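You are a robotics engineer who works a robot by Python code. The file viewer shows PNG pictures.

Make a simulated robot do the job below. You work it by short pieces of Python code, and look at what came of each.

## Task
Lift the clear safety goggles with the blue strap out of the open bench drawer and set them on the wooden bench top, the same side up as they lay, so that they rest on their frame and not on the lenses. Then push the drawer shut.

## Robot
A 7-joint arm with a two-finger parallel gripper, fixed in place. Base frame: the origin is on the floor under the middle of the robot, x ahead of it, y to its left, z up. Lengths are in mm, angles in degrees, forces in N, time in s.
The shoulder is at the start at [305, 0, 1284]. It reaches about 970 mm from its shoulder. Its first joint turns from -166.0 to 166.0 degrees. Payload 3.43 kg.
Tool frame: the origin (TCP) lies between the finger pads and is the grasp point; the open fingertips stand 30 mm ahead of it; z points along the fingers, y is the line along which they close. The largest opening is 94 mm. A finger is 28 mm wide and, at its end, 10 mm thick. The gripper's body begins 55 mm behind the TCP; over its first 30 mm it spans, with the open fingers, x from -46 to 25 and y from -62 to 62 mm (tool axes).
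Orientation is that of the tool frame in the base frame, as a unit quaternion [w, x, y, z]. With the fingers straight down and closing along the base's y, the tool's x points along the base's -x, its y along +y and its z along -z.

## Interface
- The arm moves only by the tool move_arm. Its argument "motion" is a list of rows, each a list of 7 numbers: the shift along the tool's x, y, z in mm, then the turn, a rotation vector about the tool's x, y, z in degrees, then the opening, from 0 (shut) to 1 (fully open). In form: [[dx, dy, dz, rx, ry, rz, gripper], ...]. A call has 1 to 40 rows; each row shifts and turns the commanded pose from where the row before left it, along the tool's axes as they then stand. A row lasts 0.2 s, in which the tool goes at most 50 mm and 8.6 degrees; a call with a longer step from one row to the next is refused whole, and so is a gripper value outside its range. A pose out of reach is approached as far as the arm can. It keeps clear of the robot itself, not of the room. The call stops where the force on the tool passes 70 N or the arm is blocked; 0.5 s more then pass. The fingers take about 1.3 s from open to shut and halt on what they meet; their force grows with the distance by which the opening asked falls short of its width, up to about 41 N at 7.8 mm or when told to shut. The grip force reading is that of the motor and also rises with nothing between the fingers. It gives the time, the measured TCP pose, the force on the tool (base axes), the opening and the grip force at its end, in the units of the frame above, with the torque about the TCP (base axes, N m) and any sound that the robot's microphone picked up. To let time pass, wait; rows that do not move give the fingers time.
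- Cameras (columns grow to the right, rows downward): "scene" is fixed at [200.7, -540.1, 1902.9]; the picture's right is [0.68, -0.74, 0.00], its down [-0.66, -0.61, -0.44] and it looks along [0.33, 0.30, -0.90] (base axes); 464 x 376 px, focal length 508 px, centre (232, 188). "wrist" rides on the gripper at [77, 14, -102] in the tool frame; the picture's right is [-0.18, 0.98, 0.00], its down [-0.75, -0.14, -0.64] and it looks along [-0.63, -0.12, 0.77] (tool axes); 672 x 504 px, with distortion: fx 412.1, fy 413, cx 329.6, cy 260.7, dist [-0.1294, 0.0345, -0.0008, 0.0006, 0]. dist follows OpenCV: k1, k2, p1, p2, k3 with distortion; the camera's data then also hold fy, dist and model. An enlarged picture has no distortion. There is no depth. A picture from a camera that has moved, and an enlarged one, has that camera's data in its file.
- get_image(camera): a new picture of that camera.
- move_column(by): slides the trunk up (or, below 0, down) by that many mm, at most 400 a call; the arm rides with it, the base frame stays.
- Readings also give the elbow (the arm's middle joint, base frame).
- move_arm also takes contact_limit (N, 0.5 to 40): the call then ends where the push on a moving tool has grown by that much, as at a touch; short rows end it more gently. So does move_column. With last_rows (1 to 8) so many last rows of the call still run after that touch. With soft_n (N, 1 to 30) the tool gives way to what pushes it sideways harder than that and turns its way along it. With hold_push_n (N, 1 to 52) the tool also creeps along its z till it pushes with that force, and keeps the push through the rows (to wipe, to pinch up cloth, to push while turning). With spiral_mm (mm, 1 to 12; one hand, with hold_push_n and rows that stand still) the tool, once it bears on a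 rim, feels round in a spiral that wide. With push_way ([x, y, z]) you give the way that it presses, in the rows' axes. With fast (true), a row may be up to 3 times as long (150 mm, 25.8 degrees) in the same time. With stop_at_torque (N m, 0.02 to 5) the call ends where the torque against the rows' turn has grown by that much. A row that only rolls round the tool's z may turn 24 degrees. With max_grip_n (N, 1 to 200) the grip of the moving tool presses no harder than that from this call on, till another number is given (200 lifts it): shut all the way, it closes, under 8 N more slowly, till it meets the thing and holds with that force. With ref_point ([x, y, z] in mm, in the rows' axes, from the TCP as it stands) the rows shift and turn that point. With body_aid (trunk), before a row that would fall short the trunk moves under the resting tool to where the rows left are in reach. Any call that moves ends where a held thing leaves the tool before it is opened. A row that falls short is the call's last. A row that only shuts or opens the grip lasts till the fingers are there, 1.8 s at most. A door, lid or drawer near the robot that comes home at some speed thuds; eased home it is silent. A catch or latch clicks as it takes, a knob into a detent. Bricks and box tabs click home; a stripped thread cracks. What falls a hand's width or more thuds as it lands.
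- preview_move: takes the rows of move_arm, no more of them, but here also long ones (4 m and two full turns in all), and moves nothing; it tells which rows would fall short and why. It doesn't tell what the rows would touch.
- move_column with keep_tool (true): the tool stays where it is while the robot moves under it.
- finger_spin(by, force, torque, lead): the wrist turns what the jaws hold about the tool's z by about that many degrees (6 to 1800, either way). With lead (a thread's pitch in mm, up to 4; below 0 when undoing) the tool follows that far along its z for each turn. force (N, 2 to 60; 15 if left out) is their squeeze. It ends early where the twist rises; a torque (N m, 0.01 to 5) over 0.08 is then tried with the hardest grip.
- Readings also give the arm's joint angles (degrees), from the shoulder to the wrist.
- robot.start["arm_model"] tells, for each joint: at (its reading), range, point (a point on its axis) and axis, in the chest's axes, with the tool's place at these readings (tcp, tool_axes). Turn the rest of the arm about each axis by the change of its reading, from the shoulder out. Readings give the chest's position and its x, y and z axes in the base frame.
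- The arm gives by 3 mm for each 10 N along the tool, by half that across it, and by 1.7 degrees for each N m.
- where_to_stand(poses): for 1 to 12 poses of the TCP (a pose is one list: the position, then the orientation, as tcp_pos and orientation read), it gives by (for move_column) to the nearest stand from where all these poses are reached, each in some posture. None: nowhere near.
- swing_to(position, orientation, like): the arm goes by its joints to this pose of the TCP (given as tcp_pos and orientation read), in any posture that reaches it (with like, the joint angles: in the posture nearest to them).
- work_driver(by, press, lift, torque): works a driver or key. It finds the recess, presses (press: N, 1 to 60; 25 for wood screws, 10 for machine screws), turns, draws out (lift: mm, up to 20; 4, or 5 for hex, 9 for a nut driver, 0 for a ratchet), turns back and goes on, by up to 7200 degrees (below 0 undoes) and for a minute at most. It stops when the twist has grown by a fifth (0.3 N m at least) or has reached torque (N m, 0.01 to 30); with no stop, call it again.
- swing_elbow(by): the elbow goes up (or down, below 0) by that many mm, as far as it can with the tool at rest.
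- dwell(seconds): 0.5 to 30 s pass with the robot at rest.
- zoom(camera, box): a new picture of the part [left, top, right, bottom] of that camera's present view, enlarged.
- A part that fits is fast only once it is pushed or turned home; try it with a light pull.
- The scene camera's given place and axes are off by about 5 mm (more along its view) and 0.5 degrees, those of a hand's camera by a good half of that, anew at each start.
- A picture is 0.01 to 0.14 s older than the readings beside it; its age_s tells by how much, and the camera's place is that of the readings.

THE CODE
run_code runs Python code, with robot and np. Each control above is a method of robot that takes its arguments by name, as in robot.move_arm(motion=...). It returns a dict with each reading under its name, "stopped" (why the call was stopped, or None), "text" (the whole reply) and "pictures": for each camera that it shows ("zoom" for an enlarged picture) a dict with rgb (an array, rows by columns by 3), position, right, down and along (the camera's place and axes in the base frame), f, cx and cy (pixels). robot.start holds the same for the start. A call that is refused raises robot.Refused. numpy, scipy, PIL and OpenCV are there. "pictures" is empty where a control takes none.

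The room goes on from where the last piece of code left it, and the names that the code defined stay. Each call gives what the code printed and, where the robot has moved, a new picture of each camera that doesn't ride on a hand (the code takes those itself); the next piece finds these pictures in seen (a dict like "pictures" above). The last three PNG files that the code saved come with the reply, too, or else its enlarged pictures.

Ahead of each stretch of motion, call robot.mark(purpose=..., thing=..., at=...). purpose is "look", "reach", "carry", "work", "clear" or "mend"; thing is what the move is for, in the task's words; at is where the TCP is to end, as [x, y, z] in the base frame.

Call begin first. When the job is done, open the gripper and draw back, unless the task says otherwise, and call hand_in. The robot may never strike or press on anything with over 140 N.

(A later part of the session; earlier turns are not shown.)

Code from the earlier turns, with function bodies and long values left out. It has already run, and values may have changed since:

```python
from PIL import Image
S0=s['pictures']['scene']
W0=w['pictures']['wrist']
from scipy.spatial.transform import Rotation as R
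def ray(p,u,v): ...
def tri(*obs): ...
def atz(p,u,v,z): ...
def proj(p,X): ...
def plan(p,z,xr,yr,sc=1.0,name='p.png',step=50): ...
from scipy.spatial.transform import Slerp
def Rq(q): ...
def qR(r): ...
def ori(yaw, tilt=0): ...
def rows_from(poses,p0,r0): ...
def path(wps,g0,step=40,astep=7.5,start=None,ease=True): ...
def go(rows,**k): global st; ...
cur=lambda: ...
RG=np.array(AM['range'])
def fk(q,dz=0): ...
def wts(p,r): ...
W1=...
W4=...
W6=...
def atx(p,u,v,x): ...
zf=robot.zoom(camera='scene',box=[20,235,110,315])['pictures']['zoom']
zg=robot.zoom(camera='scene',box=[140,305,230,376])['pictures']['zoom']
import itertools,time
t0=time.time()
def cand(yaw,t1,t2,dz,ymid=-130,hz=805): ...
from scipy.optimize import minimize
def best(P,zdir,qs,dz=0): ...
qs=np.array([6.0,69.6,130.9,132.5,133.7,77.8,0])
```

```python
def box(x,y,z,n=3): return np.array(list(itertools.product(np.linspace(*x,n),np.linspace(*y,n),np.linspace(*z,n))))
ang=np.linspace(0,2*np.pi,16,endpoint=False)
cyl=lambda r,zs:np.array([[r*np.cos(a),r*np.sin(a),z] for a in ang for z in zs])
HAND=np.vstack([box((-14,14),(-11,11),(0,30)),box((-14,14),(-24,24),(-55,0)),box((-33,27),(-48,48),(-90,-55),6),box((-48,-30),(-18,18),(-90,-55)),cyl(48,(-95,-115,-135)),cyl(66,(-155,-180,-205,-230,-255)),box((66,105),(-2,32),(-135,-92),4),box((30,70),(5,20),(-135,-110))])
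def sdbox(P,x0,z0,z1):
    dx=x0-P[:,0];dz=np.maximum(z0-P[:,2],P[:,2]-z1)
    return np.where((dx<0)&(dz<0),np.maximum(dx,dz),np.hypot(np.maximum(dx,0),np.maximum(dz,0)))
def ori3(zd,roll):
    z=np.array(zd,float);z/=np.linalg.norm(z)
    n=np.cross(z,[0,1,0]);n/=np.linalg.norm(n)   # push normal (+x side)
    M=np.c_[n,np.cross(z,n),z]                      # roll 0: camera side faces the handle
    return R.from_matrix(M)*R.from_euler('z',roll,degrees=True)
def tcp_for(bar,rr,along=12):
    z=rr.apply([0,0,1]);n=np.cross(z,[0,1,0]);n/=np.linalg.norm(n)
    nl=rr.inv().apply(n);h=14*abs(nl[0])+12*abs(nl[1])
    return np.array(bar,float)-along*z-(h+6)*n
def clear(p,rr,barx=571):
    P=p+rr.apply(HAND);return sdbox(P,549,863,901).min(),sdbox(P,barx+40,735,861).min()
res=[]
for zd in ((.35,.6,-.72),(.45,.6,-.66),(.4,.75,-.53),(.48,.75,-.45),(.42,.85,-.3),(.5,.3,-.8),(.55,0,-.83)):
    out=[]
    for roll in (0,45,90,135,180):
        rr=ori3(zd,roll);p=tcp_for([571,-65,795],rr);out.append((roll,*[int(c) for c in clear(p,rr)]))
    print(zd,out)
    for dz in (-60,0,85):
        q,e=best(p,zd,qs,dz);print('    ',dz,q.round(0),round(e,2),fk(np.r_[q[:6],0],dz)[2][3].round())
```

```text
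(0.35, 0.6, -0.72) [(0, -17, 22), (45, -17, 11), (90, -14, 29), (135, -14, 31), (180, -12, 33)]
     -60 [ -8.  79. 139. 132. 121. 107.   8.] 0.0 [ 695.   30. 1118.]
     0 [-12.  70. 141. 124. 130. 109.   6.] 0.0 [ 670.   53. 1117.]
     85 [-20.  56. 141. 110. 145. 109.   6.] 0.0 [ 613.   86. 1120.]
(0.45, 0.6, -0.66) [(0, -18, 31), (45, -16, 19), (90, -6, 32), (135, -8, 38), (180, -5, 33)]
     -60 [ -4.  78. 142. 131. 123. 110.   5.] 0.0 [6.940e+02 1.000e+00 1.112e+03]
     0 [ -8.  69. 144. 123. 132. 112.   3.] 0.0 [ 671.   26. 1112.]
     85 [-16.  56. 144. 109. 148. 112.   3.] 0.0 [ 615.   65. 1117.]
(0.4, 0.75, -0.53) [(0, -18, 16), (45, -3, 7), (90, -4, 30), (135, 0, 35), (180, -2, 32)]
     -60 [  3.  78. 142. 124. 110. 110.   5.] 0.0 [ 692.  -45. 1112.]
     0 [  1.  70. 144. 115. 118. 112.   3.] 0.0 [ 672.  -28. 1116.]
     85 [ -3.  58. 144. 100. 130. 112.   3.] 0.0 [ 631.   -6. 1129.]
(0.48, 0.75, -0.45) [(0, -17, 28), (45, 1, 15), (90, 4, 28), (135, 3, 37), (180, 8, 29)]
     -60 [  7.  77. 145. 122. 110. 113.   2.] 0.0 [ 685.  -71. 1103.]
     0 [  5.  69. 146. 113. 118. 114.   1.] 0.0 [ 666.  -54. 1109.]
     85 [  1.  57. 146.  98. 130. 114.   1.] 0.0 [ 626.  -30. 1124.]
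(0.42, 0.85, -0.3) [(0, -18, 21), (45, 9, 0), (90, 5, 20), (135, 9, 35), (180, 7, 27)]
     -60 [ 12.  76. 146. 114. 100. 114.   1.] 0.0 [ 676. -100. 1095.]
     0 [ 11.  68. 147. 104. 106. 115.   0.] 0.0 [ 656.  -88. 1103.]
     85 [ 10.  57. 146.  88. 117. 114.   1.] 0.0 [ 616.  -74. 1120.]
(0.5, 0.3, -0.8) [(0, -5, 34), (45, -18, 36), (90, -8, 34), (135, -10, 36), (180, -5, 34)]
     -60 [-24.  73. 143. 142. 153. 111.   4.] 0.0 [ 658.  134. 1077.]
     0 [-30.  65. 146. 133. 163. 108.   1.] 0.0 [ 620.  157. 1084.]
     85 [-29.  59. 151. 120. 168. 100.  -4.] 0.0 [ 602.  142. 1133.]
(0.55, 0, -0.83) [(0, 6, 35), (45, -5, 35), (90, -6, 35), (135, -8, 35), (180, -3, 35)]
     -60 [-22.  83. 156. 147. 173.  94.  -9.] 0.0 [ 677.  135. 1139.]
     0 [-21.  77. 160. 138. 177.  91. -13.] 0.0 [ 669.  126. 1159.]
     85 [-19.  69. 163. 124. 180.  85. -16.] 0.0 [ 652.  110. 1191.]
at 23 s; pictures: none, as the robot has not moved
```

```python
Image.fromarray(W0['rgb'][220:320,20:440]).resize((1680,400),Image.BICUBIC).save('z.png')
zh=robot.zoom(camera='scene',box=[370,310,450,376])['pictures']['zoom']
Image.fromarray(zh['rgb']).resize((928,752),Image.LANCZOS).save('z2.png')
def opt_end(mode,y,dz,cl=15,zt=765):
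    def pose(x):
        p,Rm,pts=fk(x[:7],dz);return p,Rm,pts
    def eq(x):
        p,Rm,_=pose(x);t=p+Rm@[0,0,22]
        return (t-([597,y,zt] if mode=='panel' else [560,y,780]))/10
    def iq(x):
        p,Rm,_=pose(x);P=p+HAND@Rm.T
        return np.r_[x[:7]-RG[:,0]-x[7],RG[:,1]-x[:7]-x[7],(sdbox(P,549,863,901)-cl)/3,(sdbox(P[54:],611,735,861)-cl)/3]
    out=[]
    for q7 in (-120,-30,60,140):
        r=minimize(lambda x:-x[7],np.r_[10,70,135,110,130,90,q7,0],constraints=[{'type':'eq','fun':eq},{'type':'ineq','fun':iq}],method='SLSQP',options={'maxiter':60,'ftol':1e-2})
        if np.abs(eq(r.x)).max()<.1 and iq(r.x).min()>-.5:
            p,Rm,pts=pose(r.x);out.append((r.x[7].round(1),r.x[:7].round().tolist(),Rm[:,2].round(2).tolist(),Rm[:,0].round(2).tolist(),pts[3].round().tolist()))
    return sorted(out,reverse=True)[:2]
for mode,y in (('handle',-80),('handle',0),('panel',-170),('panel',-240),('panel',-310)):
    for o in opt_end(mode,y,0): print(mode,y,o)
```

```text
handle -80 (np.float64(0.6), [17.0, 69.0, 146.0, 100.0, 100.0, 114.0, 21.0], [0.41, 0.88, -0.25], [-0.72, 0.15, -0.68], [646.0, -126.0, 1107.0])
handle -80 (np.float64(0.5), [17.0, 69.0, 146.0, 100.0, 101.0, 114.0, 137.0], [0.43, 0.87, -0.25], [-0.19, 0.36, 0.92], [647.0, -126.0, 1107.0])
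handle 0 (np.float64(-3.9), [6.0, 65.0, 151.0, 97.0, 99.0, 119.0, 129.0], [0.28, 0.96, -0.1], [-0.37, 0.2, 0.91], [652.0, -58.0, 1085.0])
handle 0 (np.float64(-4.0), [5.0, 66.0, 151.0, 101.0, 104.0, 119.0, 26.0], [0.35, 0.92, -0.15], [-0.77, 0.19, -0.61], [655.0, -52.0, 1087.0])
panel -170 (np.float64(2.7), [26.0, 70.0, 144.0, 95.0, 111.0, 112.0, 136.0], [0.63, 0.7, -0.33], [-0.23, 0.57, 0.79], [627.0, -180.0, 1117.0])
panel -170 (np.float64(-7.5), [9.0, 64.0, 154.0, 115.0, 171.0, 122.0, 72.0], [0.93, 0.03, -0.37], [-0.24, 0.81, -0.53], [645.0, -68.0, 1074.0])
panel -240 (np.float64(4.1), [34.0, 71.0, 143.0, 91.0, 114.0, 111.0, 144.0], [0.74, 0.58, -0.35], [-0.09, 0.59, 0.8], [600.0, -226.0, 1124.0])
panel -240 (np.float64(-12.7), [3.0, 50.0, 128.0, 103.0, 173.0, 128.0, 54.0], [0.83, 0.35, -0.44], [-0.5, 0.14, -0.85], [596.0, -47.0, 1006.0])
panel -310 (np.float64(5.9), [39.0, 72.0, 141.0, 89.0, 122.0, 109.0, 144.0], [0.83, 0.4, -0.38], [-0.02, 0.71, 0.7], [581.0, -253.0, 1130.0])
panel -310 (np.float64(-9.0), [40.0, 79.0, 156.0, 108.0, 145.0, 100.0, -20.0], [0.88, -0.11, -0.46], [-0.47, -0.34, -0.81], [592.0, -262.0, 1170.0])
at 23 s; pictures: z.png, z2.png
```

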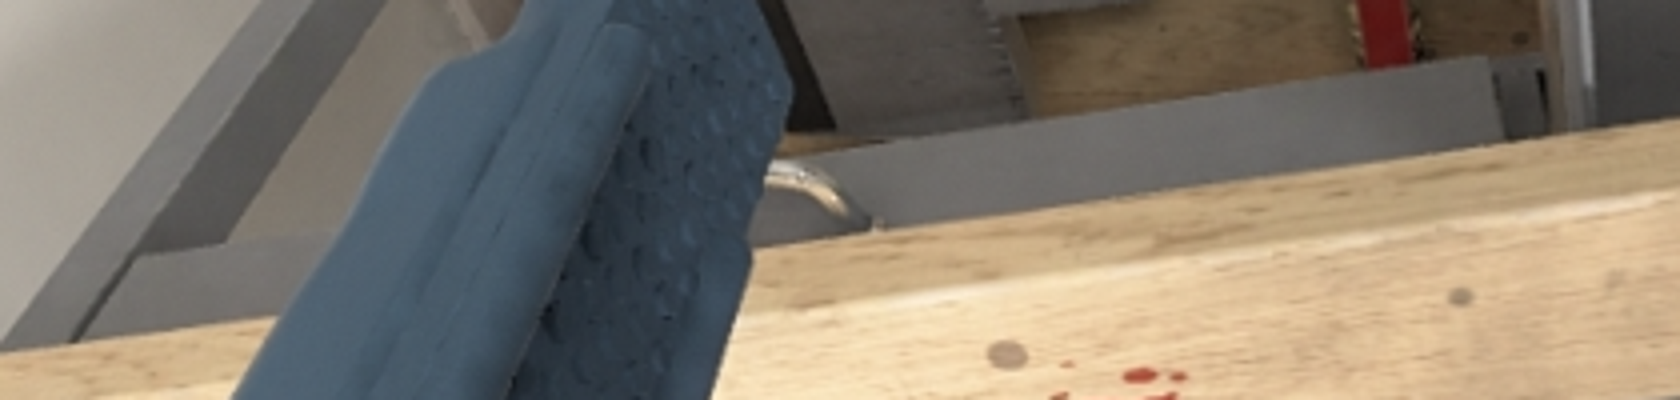

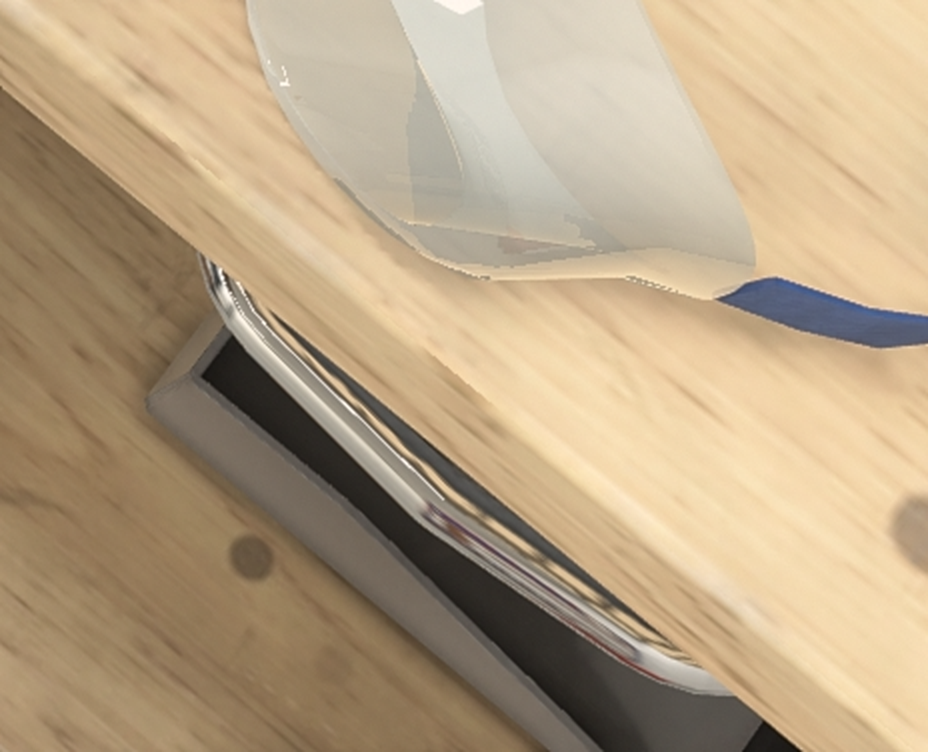

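```python
print('corner',tri((zh,228/2,305/2),(W0,20+800/4-.4,220+176/4-.4)),tri((zh,215/2,275/2),(W0,20+815/4-.4,220+183/4-.4)))
for z in (780,790,800):
    print(z,'foot',atz(W0,20+872/4,220+229/4,z),'mid',atz(zh,432/2,512/2,z),'| open',atz(zf,295/2,200/2,z),atz(zf,640/2,555/2,z),atz(zf,330/2,492/2,z))
for x in (590,600,610): print(x,atx(W0,20+1300/4,220+82/4,x),atx(W0,20+1487/4,220+57/4,x))
print('front end',atx(zg,228/2,718/2,194),atx(zg,292/2,655/2,211),atz(zg,228/2,718/2,860),atz(zg,292/2,655/2,860))
o,d=ray(zg,358/2,715/2);print('bottom',o+d*(atz(zg,292/2,655/2,860)[1]-o[1])/d[1])
for pic,u,v in ((S0,2,330),(S0,2,362),(S0,80,362),(S0,30,375),(W4,98,257),(W4,15,360),(W4,45,205),(W6,229,163),(W6,30,362)):
    o,d=ray(pic,u,v);print(u,v,[ (o+d*(x-o[0])/d[0]).round() for x in (0,40,80)])
```

```text
corner (array([ 572.5, -653.3,  792.9]), [0.5, 0.5]) (array([ 574.9, -647.8,  795.2]), [0.9, 0.9])
780 foot [ 616.5 -639.7  780. ] mid [ 571.  -704.5  780. ] | open [192.1  32.5 780. ] [192.1 -98.2 780. ] [151.9 -31.8 780. ]
790 foot [ 608.2 -635.1  790. ] mid [ 567.7 -703.1  790. ] | open [192.1  27.4 790. ] [ 192.2 -102.2  790. ] [152.3 -36.3 790. ]
800 foot [ 599.8 -630.4  800. ] mid [ 564.4 -701.6  800. ] | open [192.2  22.3 800. ] [ 192.2 -106.1  800. ] [152.7 -40.9 800. ]
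590 [ 590.  -456.   759.9] [ 590.  -382.1  761.9]
600 [ 600.  -457.3  746.6] [ 600.  -381.4  748.7]
610 [ 610.  -458.5  733.3] [ 610.  -380.8  735.4]
front end [ 194.  -318.4  612.5] [ 211.  -367.   890.5] [ 195.3 -360.9  860. ] [ 211.3 -361.7  860. ]
bottom [ 213.40425224 -361.7         750.94060384]
2 330 [array([  0.,  32., 647.]), array([ 40., -82., 897.]), array([  80., -196., 1148.])]
2 362 [array([  -0., -122.,  875.]), array([  40., -205., 1080.]), array([  80., -288., 1285.])]
80 362 [array([   0.,   84., -183.]), array([ 40., -41., 233.]), array([  80., -165.,  648.])]
30 375 [array([   0., -137.,  749.]), array([  40., -217.,  979.]), array([  80., -297., 1209.])]
98 257 [array([   0., -353.,  453.]), array([  40., -366.,  490.]), array([  80., -379.,  526.])]
15 360 [array([   0., -328.,  722.]), array([  40., -343.,  743.]), array([  80., -357.,  764.])]
45 205 [array([   0., -192.,  356.]), array([  40., -214.,  399.]), array([  80., -237.,  441.])]
229 163 [array([   0., -216.,   -9.]), array([  40., -234.,   69.]), array([  80., -252.,  146.])]
30 362 [array([  0.,  -6., 755.]), array([ 40., -38., 781.]), array([ 80., -70., 808.])]
at 23 s; pictures: none, as the robot has not moved
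```

```python
def ori4(az,el,roll):
    a,e=np.radians([az,el]);z=np.array([np.cos(a)*np.cos(e),np.sin(a)*np.cos(e),-np.sin(e)])
    x=np.array([0,0,1.])-z*z[2];x/=np.linalg.norm(x)      # roll 0: camera on top
    return R.from_matrix(np.c_[x,np.cross(z,x),z])*R.from_euler('z',roll,degrees=True)
def tcp_panel(xp,y,z,rr):
    lead=rr.apply(HAND[:27])[:,0].max();t=rr.apply([0,0,30])
    return np.array([xp-lead,y-t[1],z-t[2]])
for az,el in ((35,22),(35,28),(43,22),(43,28),(50,22),(50,28)):
    out=[]
    for roll in (60,90,120,150,180):
        rr=ori4(az,el,roll);p=tcp_panel(608,-315,768,rr);P=p+rr.apply(HAND)
        out.append((roll,int(sdbox(P,549,863,901).min()),int(sdbox(P[54:],608,735,861).min())))
    print(az,el,out)
    print('     ',[best(tcp_panel(x,-315,768,rr),rr.apply([0,0,1]),qs)[0][[0,1,2,3,4,5,6]].round().tolist() for x in (170,400,608)])
```

```text
35 22 [(60, -6, 33), (90, 11, 43), (120, 9, 39), (150, 5, 40), (180, 12, 37)]
      [[102.0, 71.0, 137.0, 61.0, 62.0, 105.0, 10.0], [67.0, 72.0, 139.0, 83.0, 88.0, 107.0, 8.0], [42.0, 73.0, 140.0, 82.0, 112.0, 108.0, 7.0]]
35 28 [(60, -16, 26), (90, 1, 39), (120, 0, 34), (150, -3, 35), (180, 4, 32)]
      [[97.0, 73.0, 133.0, 68.0, 67.0, 101.0, 14.0], [63.0, 73.0, 136.0, 88.0, 91.0, 104.0, 11.0], [38.0, 74.0, 138.0, 87.0, 114.0, 106.0, 9.0]]
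43 22 [(60, -11, 14), (90, 6, 23), (120, 7, 30), (150, 1, 29), (180, 9, 27)]
      [[100.0, 71.0, 137.0, 59.0, 58.0, 105.0, 10.0], [66.0, 72.0, 138.0, 79.0, 82.0, 106.0, 9.0], [43.0, 73.0, 139.0, 77.0, 105.0, 107.0, 8.0]]
43 28 [(60, -17, 8), (90, -3, 19), (120, 0, 25), (150, -7, 26), (180, 2, 23)]
      [[95.0, 72.0, 133.0, 66.0, 63.0, 101.0, 14.0], [62.0, 73.0, 136.0, 85.0, 86.0, 104.0, 11.0], [39.0, 74.0, 137.0, 82.0, 107.0, 105.0, 10.0]]
50 22 [(60, -17, -2), (90, 5, 5), (120, 5, 21), (150, 1, 19), (180, 5, 17)]
      [[98.0, 70.0, 136.0, 57.0, 54.0, 104.0, 11.0], [65.0, 72.0, 138.0, 76.0, 78.0, 106.0, 9.0], [44.0, 73.0, 139.0, 72.0, 99.0, 107.0, 8.0]]
50 28 [(60, -17, -7), (90, -3, 2), (120, -2, 17), (150, -7, 16), (180, -3, 14)]
      [[93.0, 72.0, 132.0, 65.0, 60.0, 100.0, 15.0], [61.0, 73.0, 135.0, 82.0, 82.0, 103.0, 12.0], [40.0, 74.0, 136.0, 77.0, 101.0, 104.0, 11.0]]
at 23 s; pictures: none, as the robot has not moved
```

```python
def mid(r0,r1,f): return Slerp([0,1],R.concatenate([r0,r1]))(f)
def plan_push(az,el,roll,y=-315,z=760):
    rr=ori4(az,el,roll);r0=cur()[1];p0=tcp_panel(168,y,z,rr)
    a=path([([330,-505,935],mid(r0,rr,.45),.2),([150,-440,805],mid(r0,rr,.9),0),(p0,rr,0)],.6,step=44)
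    b=path([(tcp_panel(618,y,z,rr),rr,0)],0,step=30,start=(p0,rr),ease=False)
    return rr,p0,a,b
for az,el,roll in itertools.product((27,35),(19,23),(90,120,170)):
    rr,p0,a,b=plan_push(az,el,roll);P=tcp_panel(608,-315,760,rr)+rr.apply(HAND)
    print(az,el,roll,int(sdbox(P,549,863,901).min()),int(sdbox(P[54:],608,735,861).min()),int((cur()[1].inv()*rr).magnitude()*57.3),len(a),len(b),robot.preview_move(motion=(a+b)[:40])['text'][:170])
```

```text
27 19 90 26 54 101 17 15 every row is in reach
27 19 120 21 50 122 20 15 every row is in reach
27 19 170 27 49 162 25 16 every row is in reach
27 23 90 19 50 99 16 15 every row is in reach
27 23 120 15 47 121 19 15 every row is in reach
27 23 170 20 45 161 25 16 every row is in reach
35 19 90 23 44 96 16 15 every row is in reach
35 19 120 20 41 116 19 15 every row is in reach
35 19 170 24 40 155 24 15 every row is in reach
35 23 90 16 42 93 16 15 every row is in reach
35 23 120 14 38 115 18 15 every row is in reach
35 23 170 17 37 155 24 16 every row is in reach
at 23 s; pictures: scene
```

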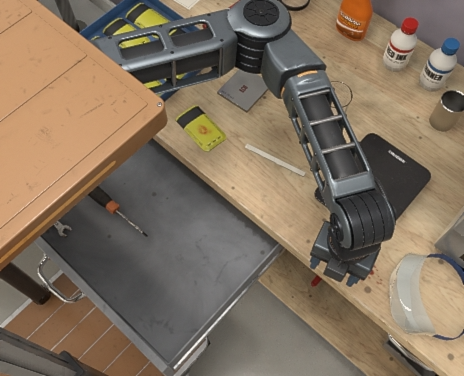

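```python
RP,p0,a,b=plan_push(30,19,90,z=764)
print('rack foot',atz(W6,390,303,0),'bin',atz(W6,505,150,0),'free floor to',atz(W6,300,335,0),atz(W6,250,340,0))
def sd3(P,lo,hi): return np.linalg.norm(np.maximum(np.maximum(np.array(lo)-P,P-np.array(hi)),0),axis=1).min()
p,rr=cur()
for row in a:
    p=p+rr.apply(row[:3]);rr=rr*R.from_rotvec(row[3:6],degrees=True);P=p+rr.apply(HAND)
    print(p.round(),'drawer',int(sd3(P,(192,-375,735),(600,300,862))),'bench',int(sd3(P,(547,-1200,860),(1200,500,985))),'post',int(np.hypot(P[:,0]-55,P[:,1]+242).min()),P.min(0).round())
print(robot.preview_move(motion=a+b)['text'])
```

```text
rack foot [-563.5 -815.5    0. ] bin [  117.5 -1057.4     0. ] free floor to [-788.4 -462.1    0. ] [-841.5 -243.4    0. ]
[ 506. -492. 1040.] drawer 180 bench 35 post 450 [ 436. -568. 1009.]
[ 474. -498. 1022.] drawer 170 bench 56 post 427 [ 392. -595.  990.]
[ 442. -502. 1004.] drawer 158 bench 86 post 405 [ 348. -619.  971.]
[ 411. -504.  986.] drawer 145 bench 106 post 383 [ 303. -639.  952.]
[ 380. -505.  967.] drawer 132 bench 114 post 363 [ 257. -655.  933.]
[ 349. -505.  948.] drawer 121 bench 138 post 345 [ 212. -669.  914.]
[ 319. -505.  928.] drawer 111 bench 170 post 325 [ 166. -680.  894.]
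[ 285. -501.  906.] drawer 100 bench 210 post 301 [ 116. -684.  873.]
[ 249. -494.  883.] drawer 88 bench 256 post 276 [  65. -682.  851.]
[ 214. -483.  859.] drawer 77 bench 301 post 249 [  15. -675.  830.]
[ 184. -470.  837.] drawer 63 bench 331 post 225 [ -29. -662.  809.]
[ 161. -454.  818.] drawer 50 bench 355 post 202 [ -64. -645.  792.]
[ 148. -435.  802.] drawer 40 bench 369 post 179 [ -87. -623.  778.]
[ 139. -402.  789.] drawer 27 bench 379 post 144 [-100. -586.  764.]
[ 134. -354.  778.] drawer 23 bench 386 post 95 [-110. -534.  752.]
[ 133. -329.  774.] drawer 23 bench 388 post 70 [-113. -507.  746.]
every row is in reach
at 23 s; pictures: scene
```

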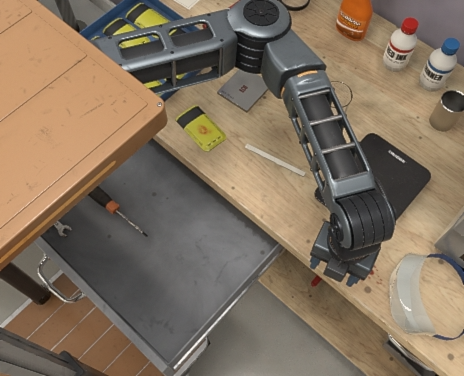

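```python
robot.mark(purpose='reach',thing='drawer',at=[float(v) for v in p0.round()])
r=go(a)
W7=robot.get_image(camera='wrist')['pictures']['wrist']
Image.fromarray(W7['rgb']).resize((1344,1008),Image.LANCZOS).save('w.png')
print(p0,(RP.inv()*cur()[1]).as_rotvec(degrees=True),{k:v for k,v in W7.items() if k!='rgb'})
```

```text
time: 26.4
tcp_pos: [132.1, -331.1, 773.4]
orientation: [-0.503, 0.705, -0.405, 0.292]
contact_force: [-0.5, -0.1, 0.0]
moment: [-0.05, 0.03, 0.04]
width: 3.3
grip_force: 0.1
joint angles: [101.6, 65.1, 128.3, 57.3, 74.0, 114.3, -105.3]
elbow: [202.3, -342.4, 1094.3]
joints allow a turn about the tool's z of: [270.0, -70.0]
trunk travel left (down, up): [-399.0, 91.0]
chest position: [305.9, -1.8, 1282.5]
chest axes: [[1.0, -0.0001, -0.0008], [0.0001, 1.0, 0.0008], [0.0008, -0.0008, 1.0]]
stops so far: 1, the hardest at 86 N
[ 133.3332536  -329.18277863  773.76704463] [ 0.15578695  0.01159326 -0.25604332] {'position': array([  82.5, -447.5,  793. ]), 'right': array([-0.3641, -0.0027, -0.9313]), 'down': array([-0.8644,  0.3733,  0.3369]), 'along': array([ 0.3468,  0.9277, -0.1381]), 'f': 412.1, 'cx': 329.6, 'cy': 260.7, 'fy': 413.0, 'dist': array([-0.1294,  0.0345, -0.0008,  0.0006,  0.    ]), 'model': 'radial', 'age_s': 0.109}
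at 26 s; pictures: scene, w.png
```

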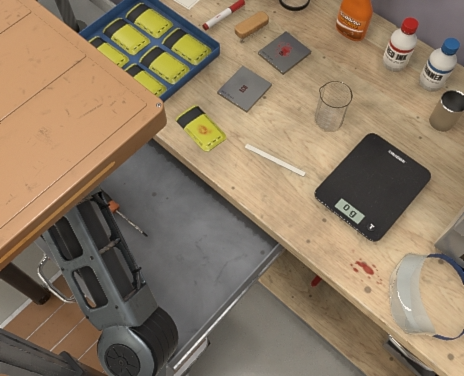

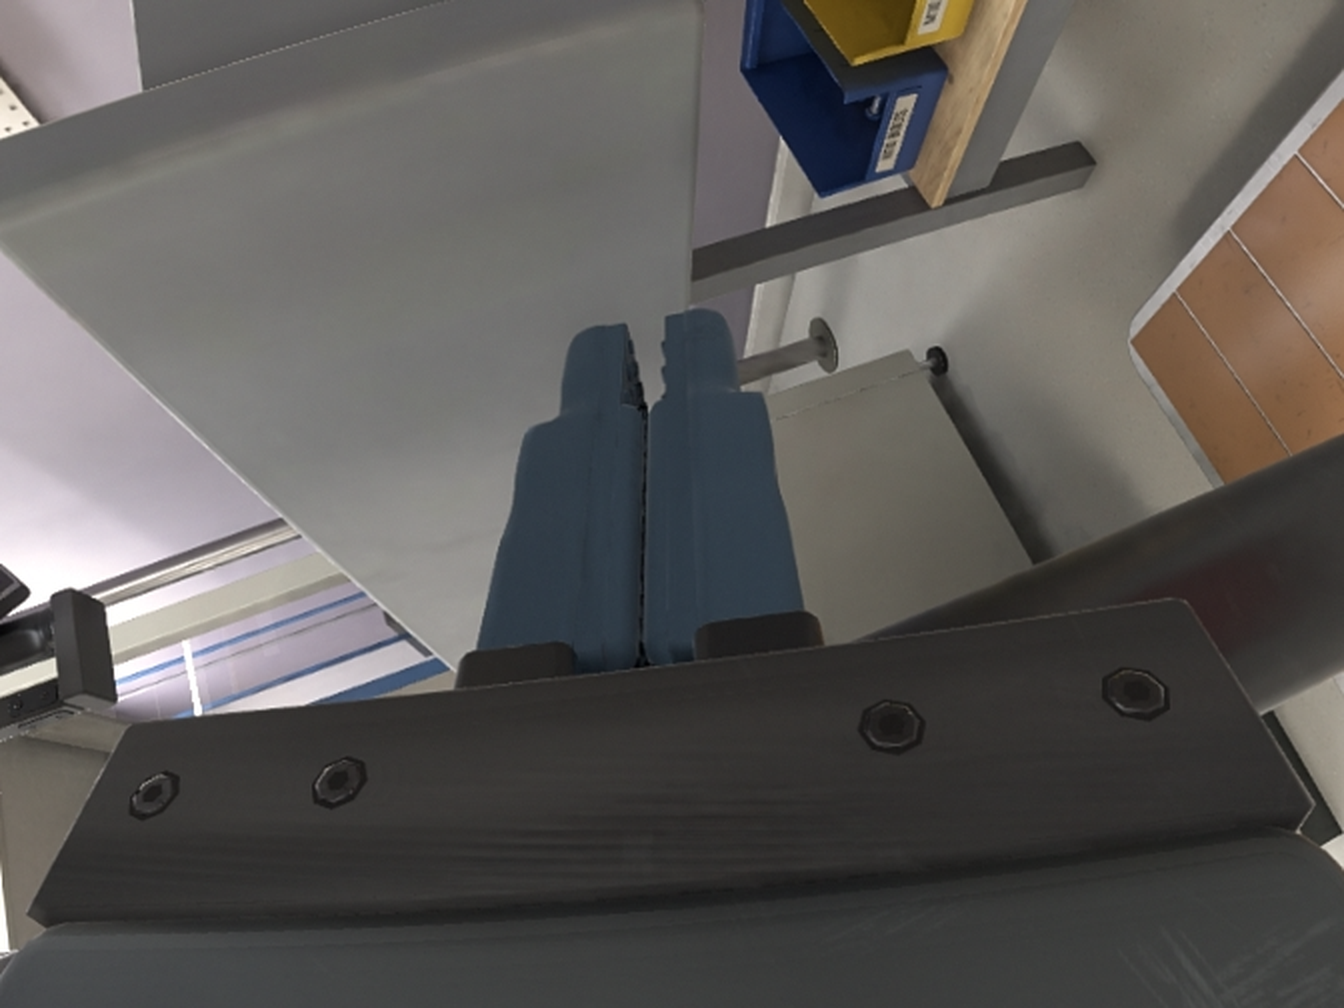

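```python
for u,v in ((698,10),(693,150),(688,300),(0,240),(200,440),(440,660),(350,90)):
    print(u,v,atx(W7,u/2,v/2,194))
p,rr=cur();print([ (p+rr.apply(t)).round() for t in ((14,-12,30),(14,12,30),(14,-3,30))])
```

```text
698 10 [ 194.  -361.7  742.6]
693 150 [ 194.  -332.1  742.2]
688 300 [ 194.  -285.1  741.5]
0 240 [ 194.  -358.4  855.5]
200 440 [ 194.  -294.   856.6]
440 660 [194.  -76.2 856.8]
350 90 [ 194.  -364.1  798.2]
[array([ 167., -327.,  775.]), array([ 160., -331.,  752.]), array([ 165., -329.,  767.])]
at 26 s; pictures: none, as the robot has not moved
```

```python
p,rr=cur();pe=tcp_panel(572,-309,764,RP)
steps=np.array([8,9,8,7,8,12,16,20]+[24]*10+[22,18,14,10,7,4],float)
steps*=(pe[0]-p[0])/steps.sum();xs=p[0]+np.cumsum(steps)
poses=[([x,np.interp(i,[-1,2],[p[1],pe[1]]),pe[2]],RP,0) for i,x in enumerate(xs)]
rows=rows_from(poses,p,rr)
extra=rows_from([(pe+[d,0,0],RP,0) for d in (15,30,45,55)],pe,RP)
pv=robot.preview_move(motion=rows+extra)['text'];print(len(rows),pv)
if pv.startswith('every'):
    robot.mark(purpose='work',thing='drawer',at=[float(v) for v in (pe+[36,0,0]).round()])
    r=go(rows);print(pe)
    W8=robot.get_image(camera='wrist')['pictures']['wrist']
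    Image.fromarray(W8['rgb']).resize((1344,1008),Image.LANCZOS).save('w.png')
```

```text
24 every row is in reach
time: 31.6
tcp_pos: [538.5, -320.8, 772.4]
orientation: [-0.505, 0.704, -0.409, 0.287]
contact_force: [-2.8, 2.7, -0.5]
moment: [0.0, 0.07, 0.1]
width: 0.0
grip_force: 30.4
joint angles: [50.7, 74.3, 146.7, 85.3, 105.3, 105.4, -93.0]
elbow: [528.7, -306.6, 1142.1]
joints allow a turn about the tool's z of: [260.0, -80.0]
trunk travel left (down, up): [-399.0, 91.0]
chest position: [306.5, -1.6, 1282.3]
chest axes: [[1.0, 0.0, -0.0013], [0.0, 1.0, 0.0006], [0.0013, -0.0006, 1.0]]
stops so far: 1, the hardest at 86 N
[ 537.3332536  -323.18277863  773.76704463]
at 32 s; pictures: scene, w.png
```

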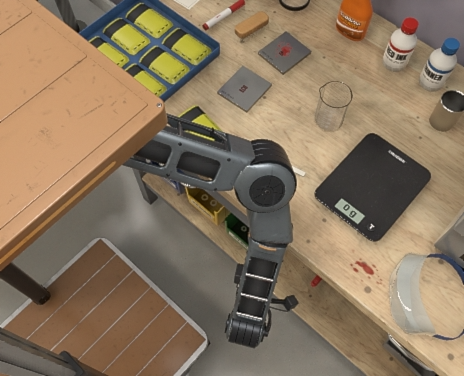

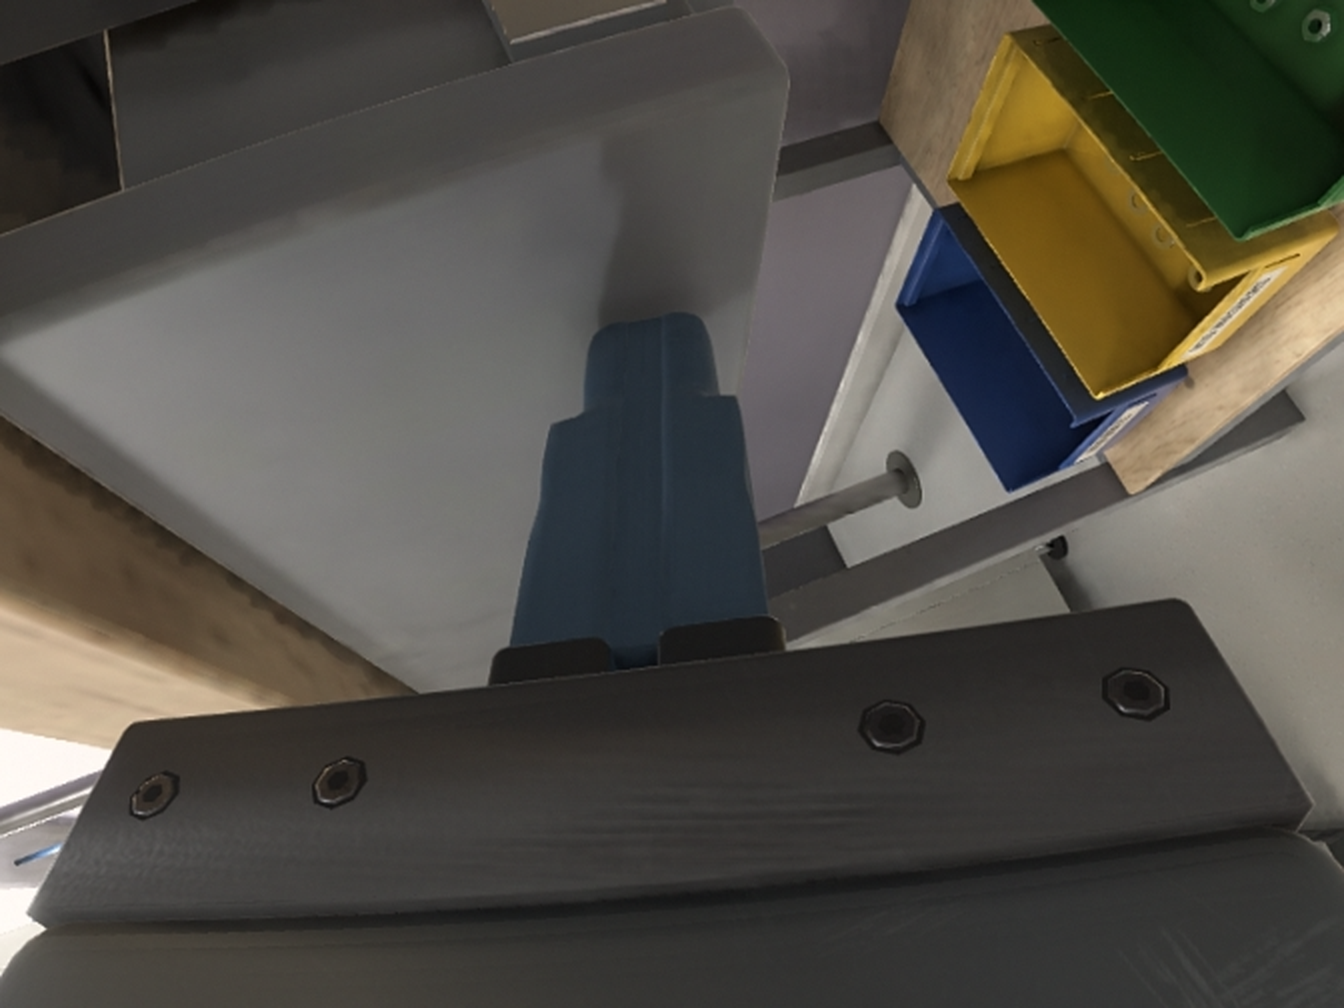

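```python
zu=[atx(W8,u/2,v/2,549)[2] for u,v in ((10,572),(200,660))];print('underside',zu,'panel',atz(W8,770/2,200/2,742))
p,rr=cur()
rows=rows_from([(p+[d,0,0],rr,0) for d in list(np.arange(4,29,4.8))+list(np.arange(31,53,2.5))],p,rr)
if min(zu)>852:
    r=go(rows,contact_limit=12)
    W9=robot.get_image(camera='wrist')['pictures']['wrist']
    Image.fromarray(W9['rgb']).resize((1344,1008),Image.LANCZOS).save('w.png')
```

```text
underside [np.float64(860.0), np.float64(861.1)] panel [ 569.1 -340.5  742. ]
time: 34.4
tcp_pos: [570.6, -321.3, 772.8]
orientation: [-0.504, 0.704, -0.411, 0.284]
contact_force: [-1.3, -1.0, -0.8]
moment: [-0.01, 0.02, 0.0]
width: 0.0
grip_force: 29.8
joint angles: [46.7, 74.4, 146.3, 84.5, 109.5, 105.4, -89.4]
elbow: [548.9, -290.1, 1145.2]
joints allow a turn about the tool's z of: [260.0, -80.0]
trunk travel left (down, up): [-399.0, 91.0]
chest position: [306.7, -1.7, 1282.0]
chest axes: [[1.0, 0.0001, -0.0013], [-0.0001, 1.0, 0.0007], [0.0013, -0.0007, 1.0]]
heard: click
stops so far: 1, the hardest at 86 N
stopped in row 12: the force on the tool changed by as much as was asked; the commanded pose now lies on the row's line, as far along as the tool got
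at 34 s; pictures: scene, w.png
```

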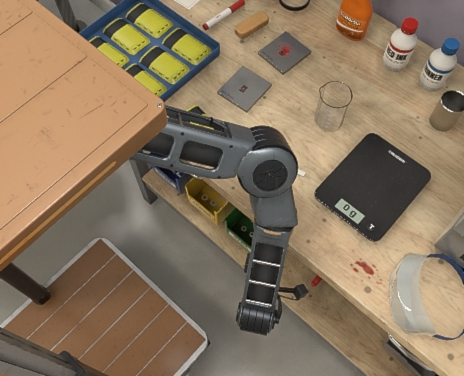

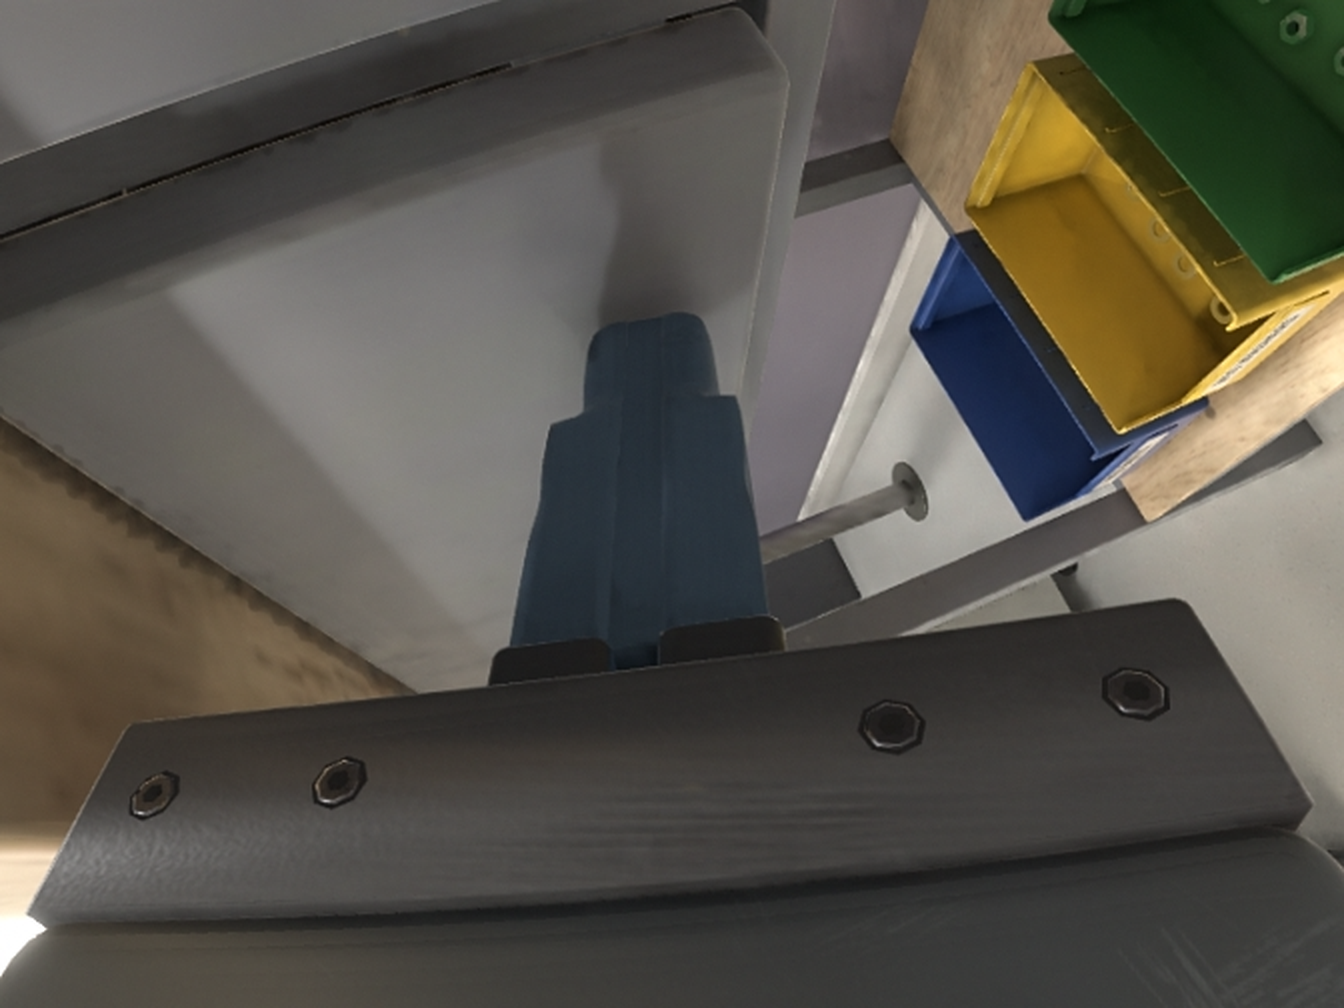

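```python
p,rr=cur();pe2=p+[-125,-65,15]
rows=path([(p+[-35,-12,0],rr,0),(pe2,rr,1)],0,step=25)
pv=robot.preview_move(motion=rows)['text'];print(len(rows),pv)
if pv.startswith('every'):
    robot.mark(purpose='clear',thing='drawer',at=[float(v) for v in pe2.round()])
    r=go(rows)
    WA=robot.get_image(camera='wrist');print(WA.get('width'));WA=WA['pictures']['wrist']
    Image.fromarray(WA['rgb']).resize((1344,1008),Image.LANCZOS).save('w.png')
    zz=robot.zoom(camera='scene',box=[350,220,464,360])['pictures']['zoom']
    Image.fromarray(zz['rgb']).resize((928,752),Image.LANCZOS).save('z.png')
```

```text
7 every row is in reach
time: 36.2
tcp_pos: [445.7, -387.2, 785.7]
orientation: [-0.504, 0.704, -0.41, 0.287]
contact_force: [0.3, -0.3, 0.3]
moment: [0.0, 0.0, 0.01]
width: 88.2
grip_force: 2.1
joint angles: [60.8, 71.0, 136.3, 76.1, 102.0, 113.1, -90.4]
elbow: [464.7, -336.0, 1123.9]
joints allow a turn about the tool's z of: [260.0, -80.0]
trunk travel left (down, up): [-399.0, 91.0]
chest position: [306.4, -1.8, 1282.1]
chest axes: [[1.0, 0.0001, -0.0012], [-0.0001, 1.0, 0.0008], [0.0012, -0.0008, 1.0]]
stops so far: 1, the hardest at 86 N
None
at 36 s; pictures: scene, w.png, z.png
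```

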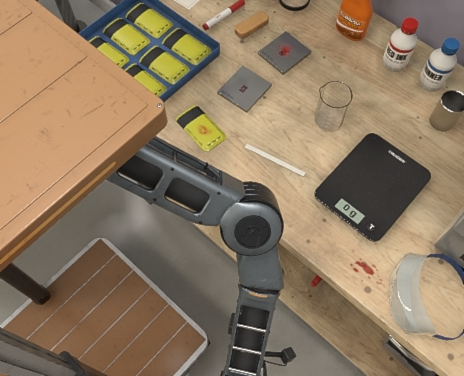

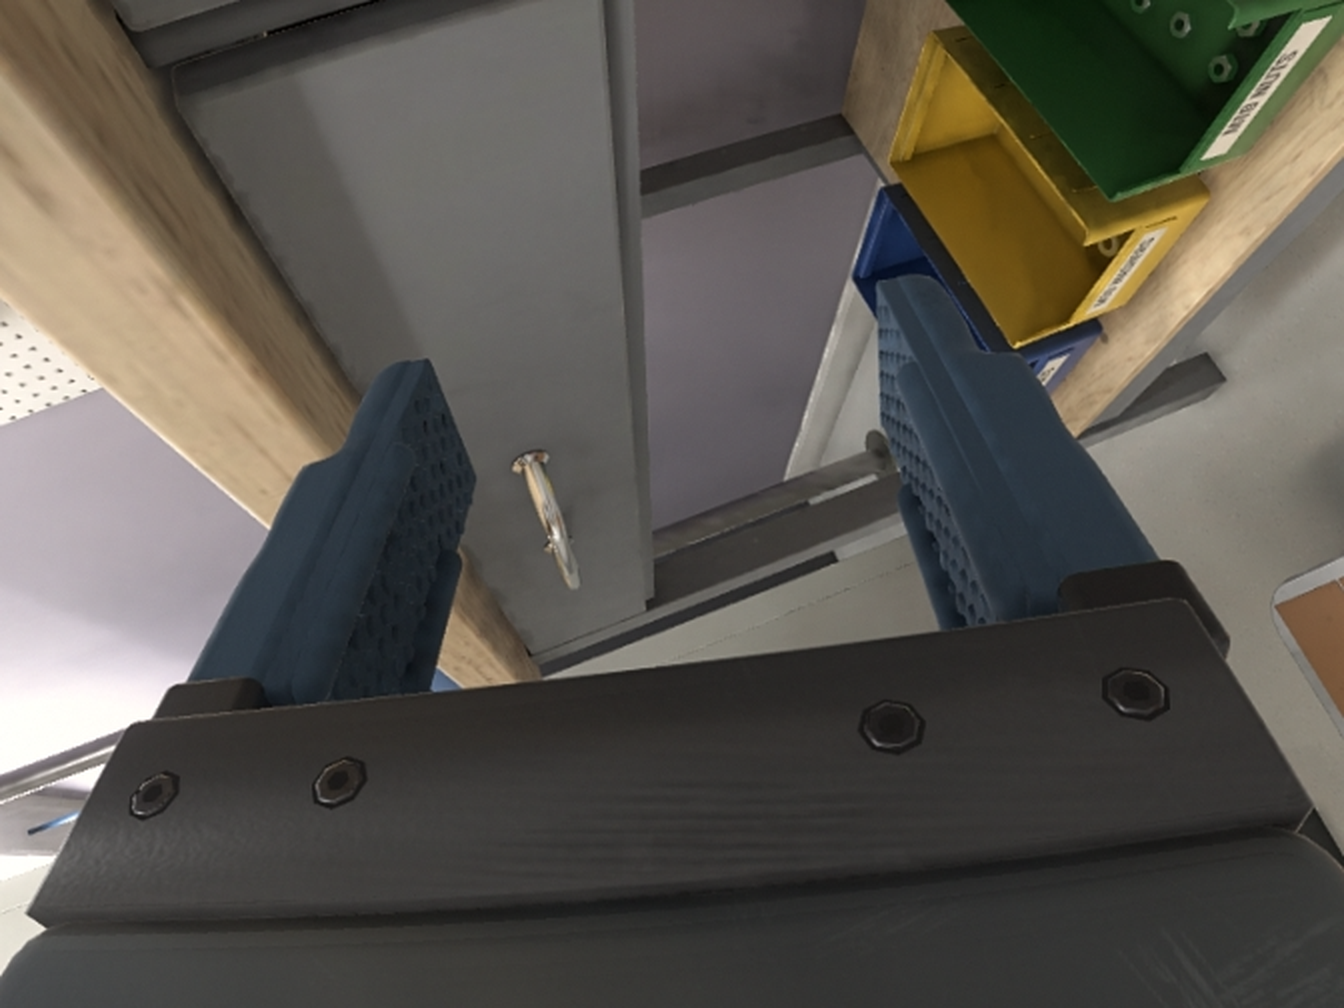

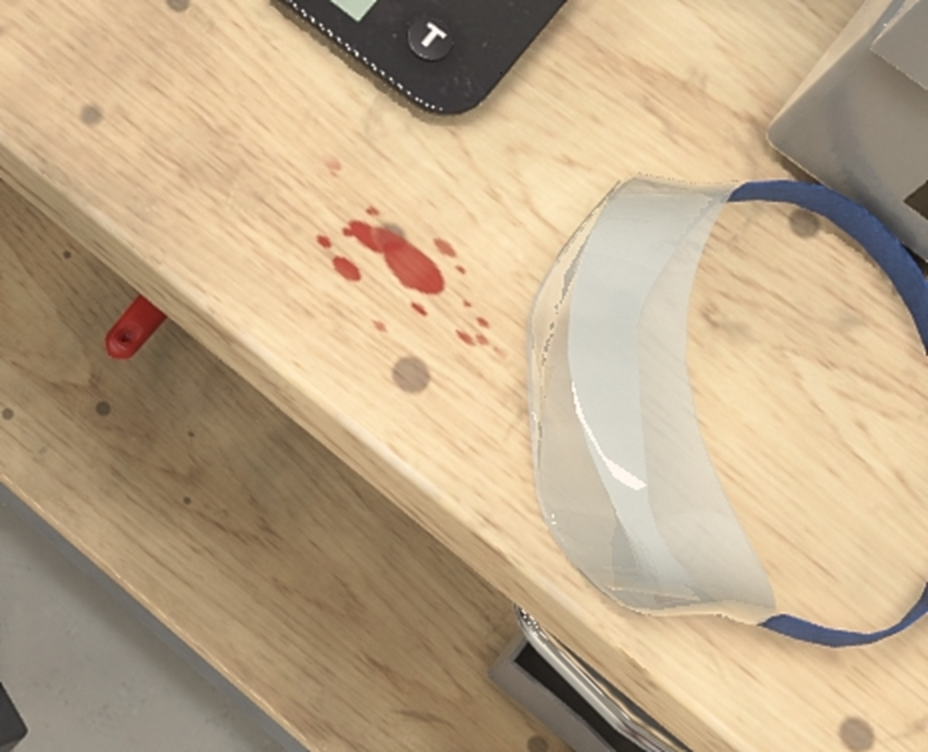

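Request:
hand_in()

```text
Handed in.
```

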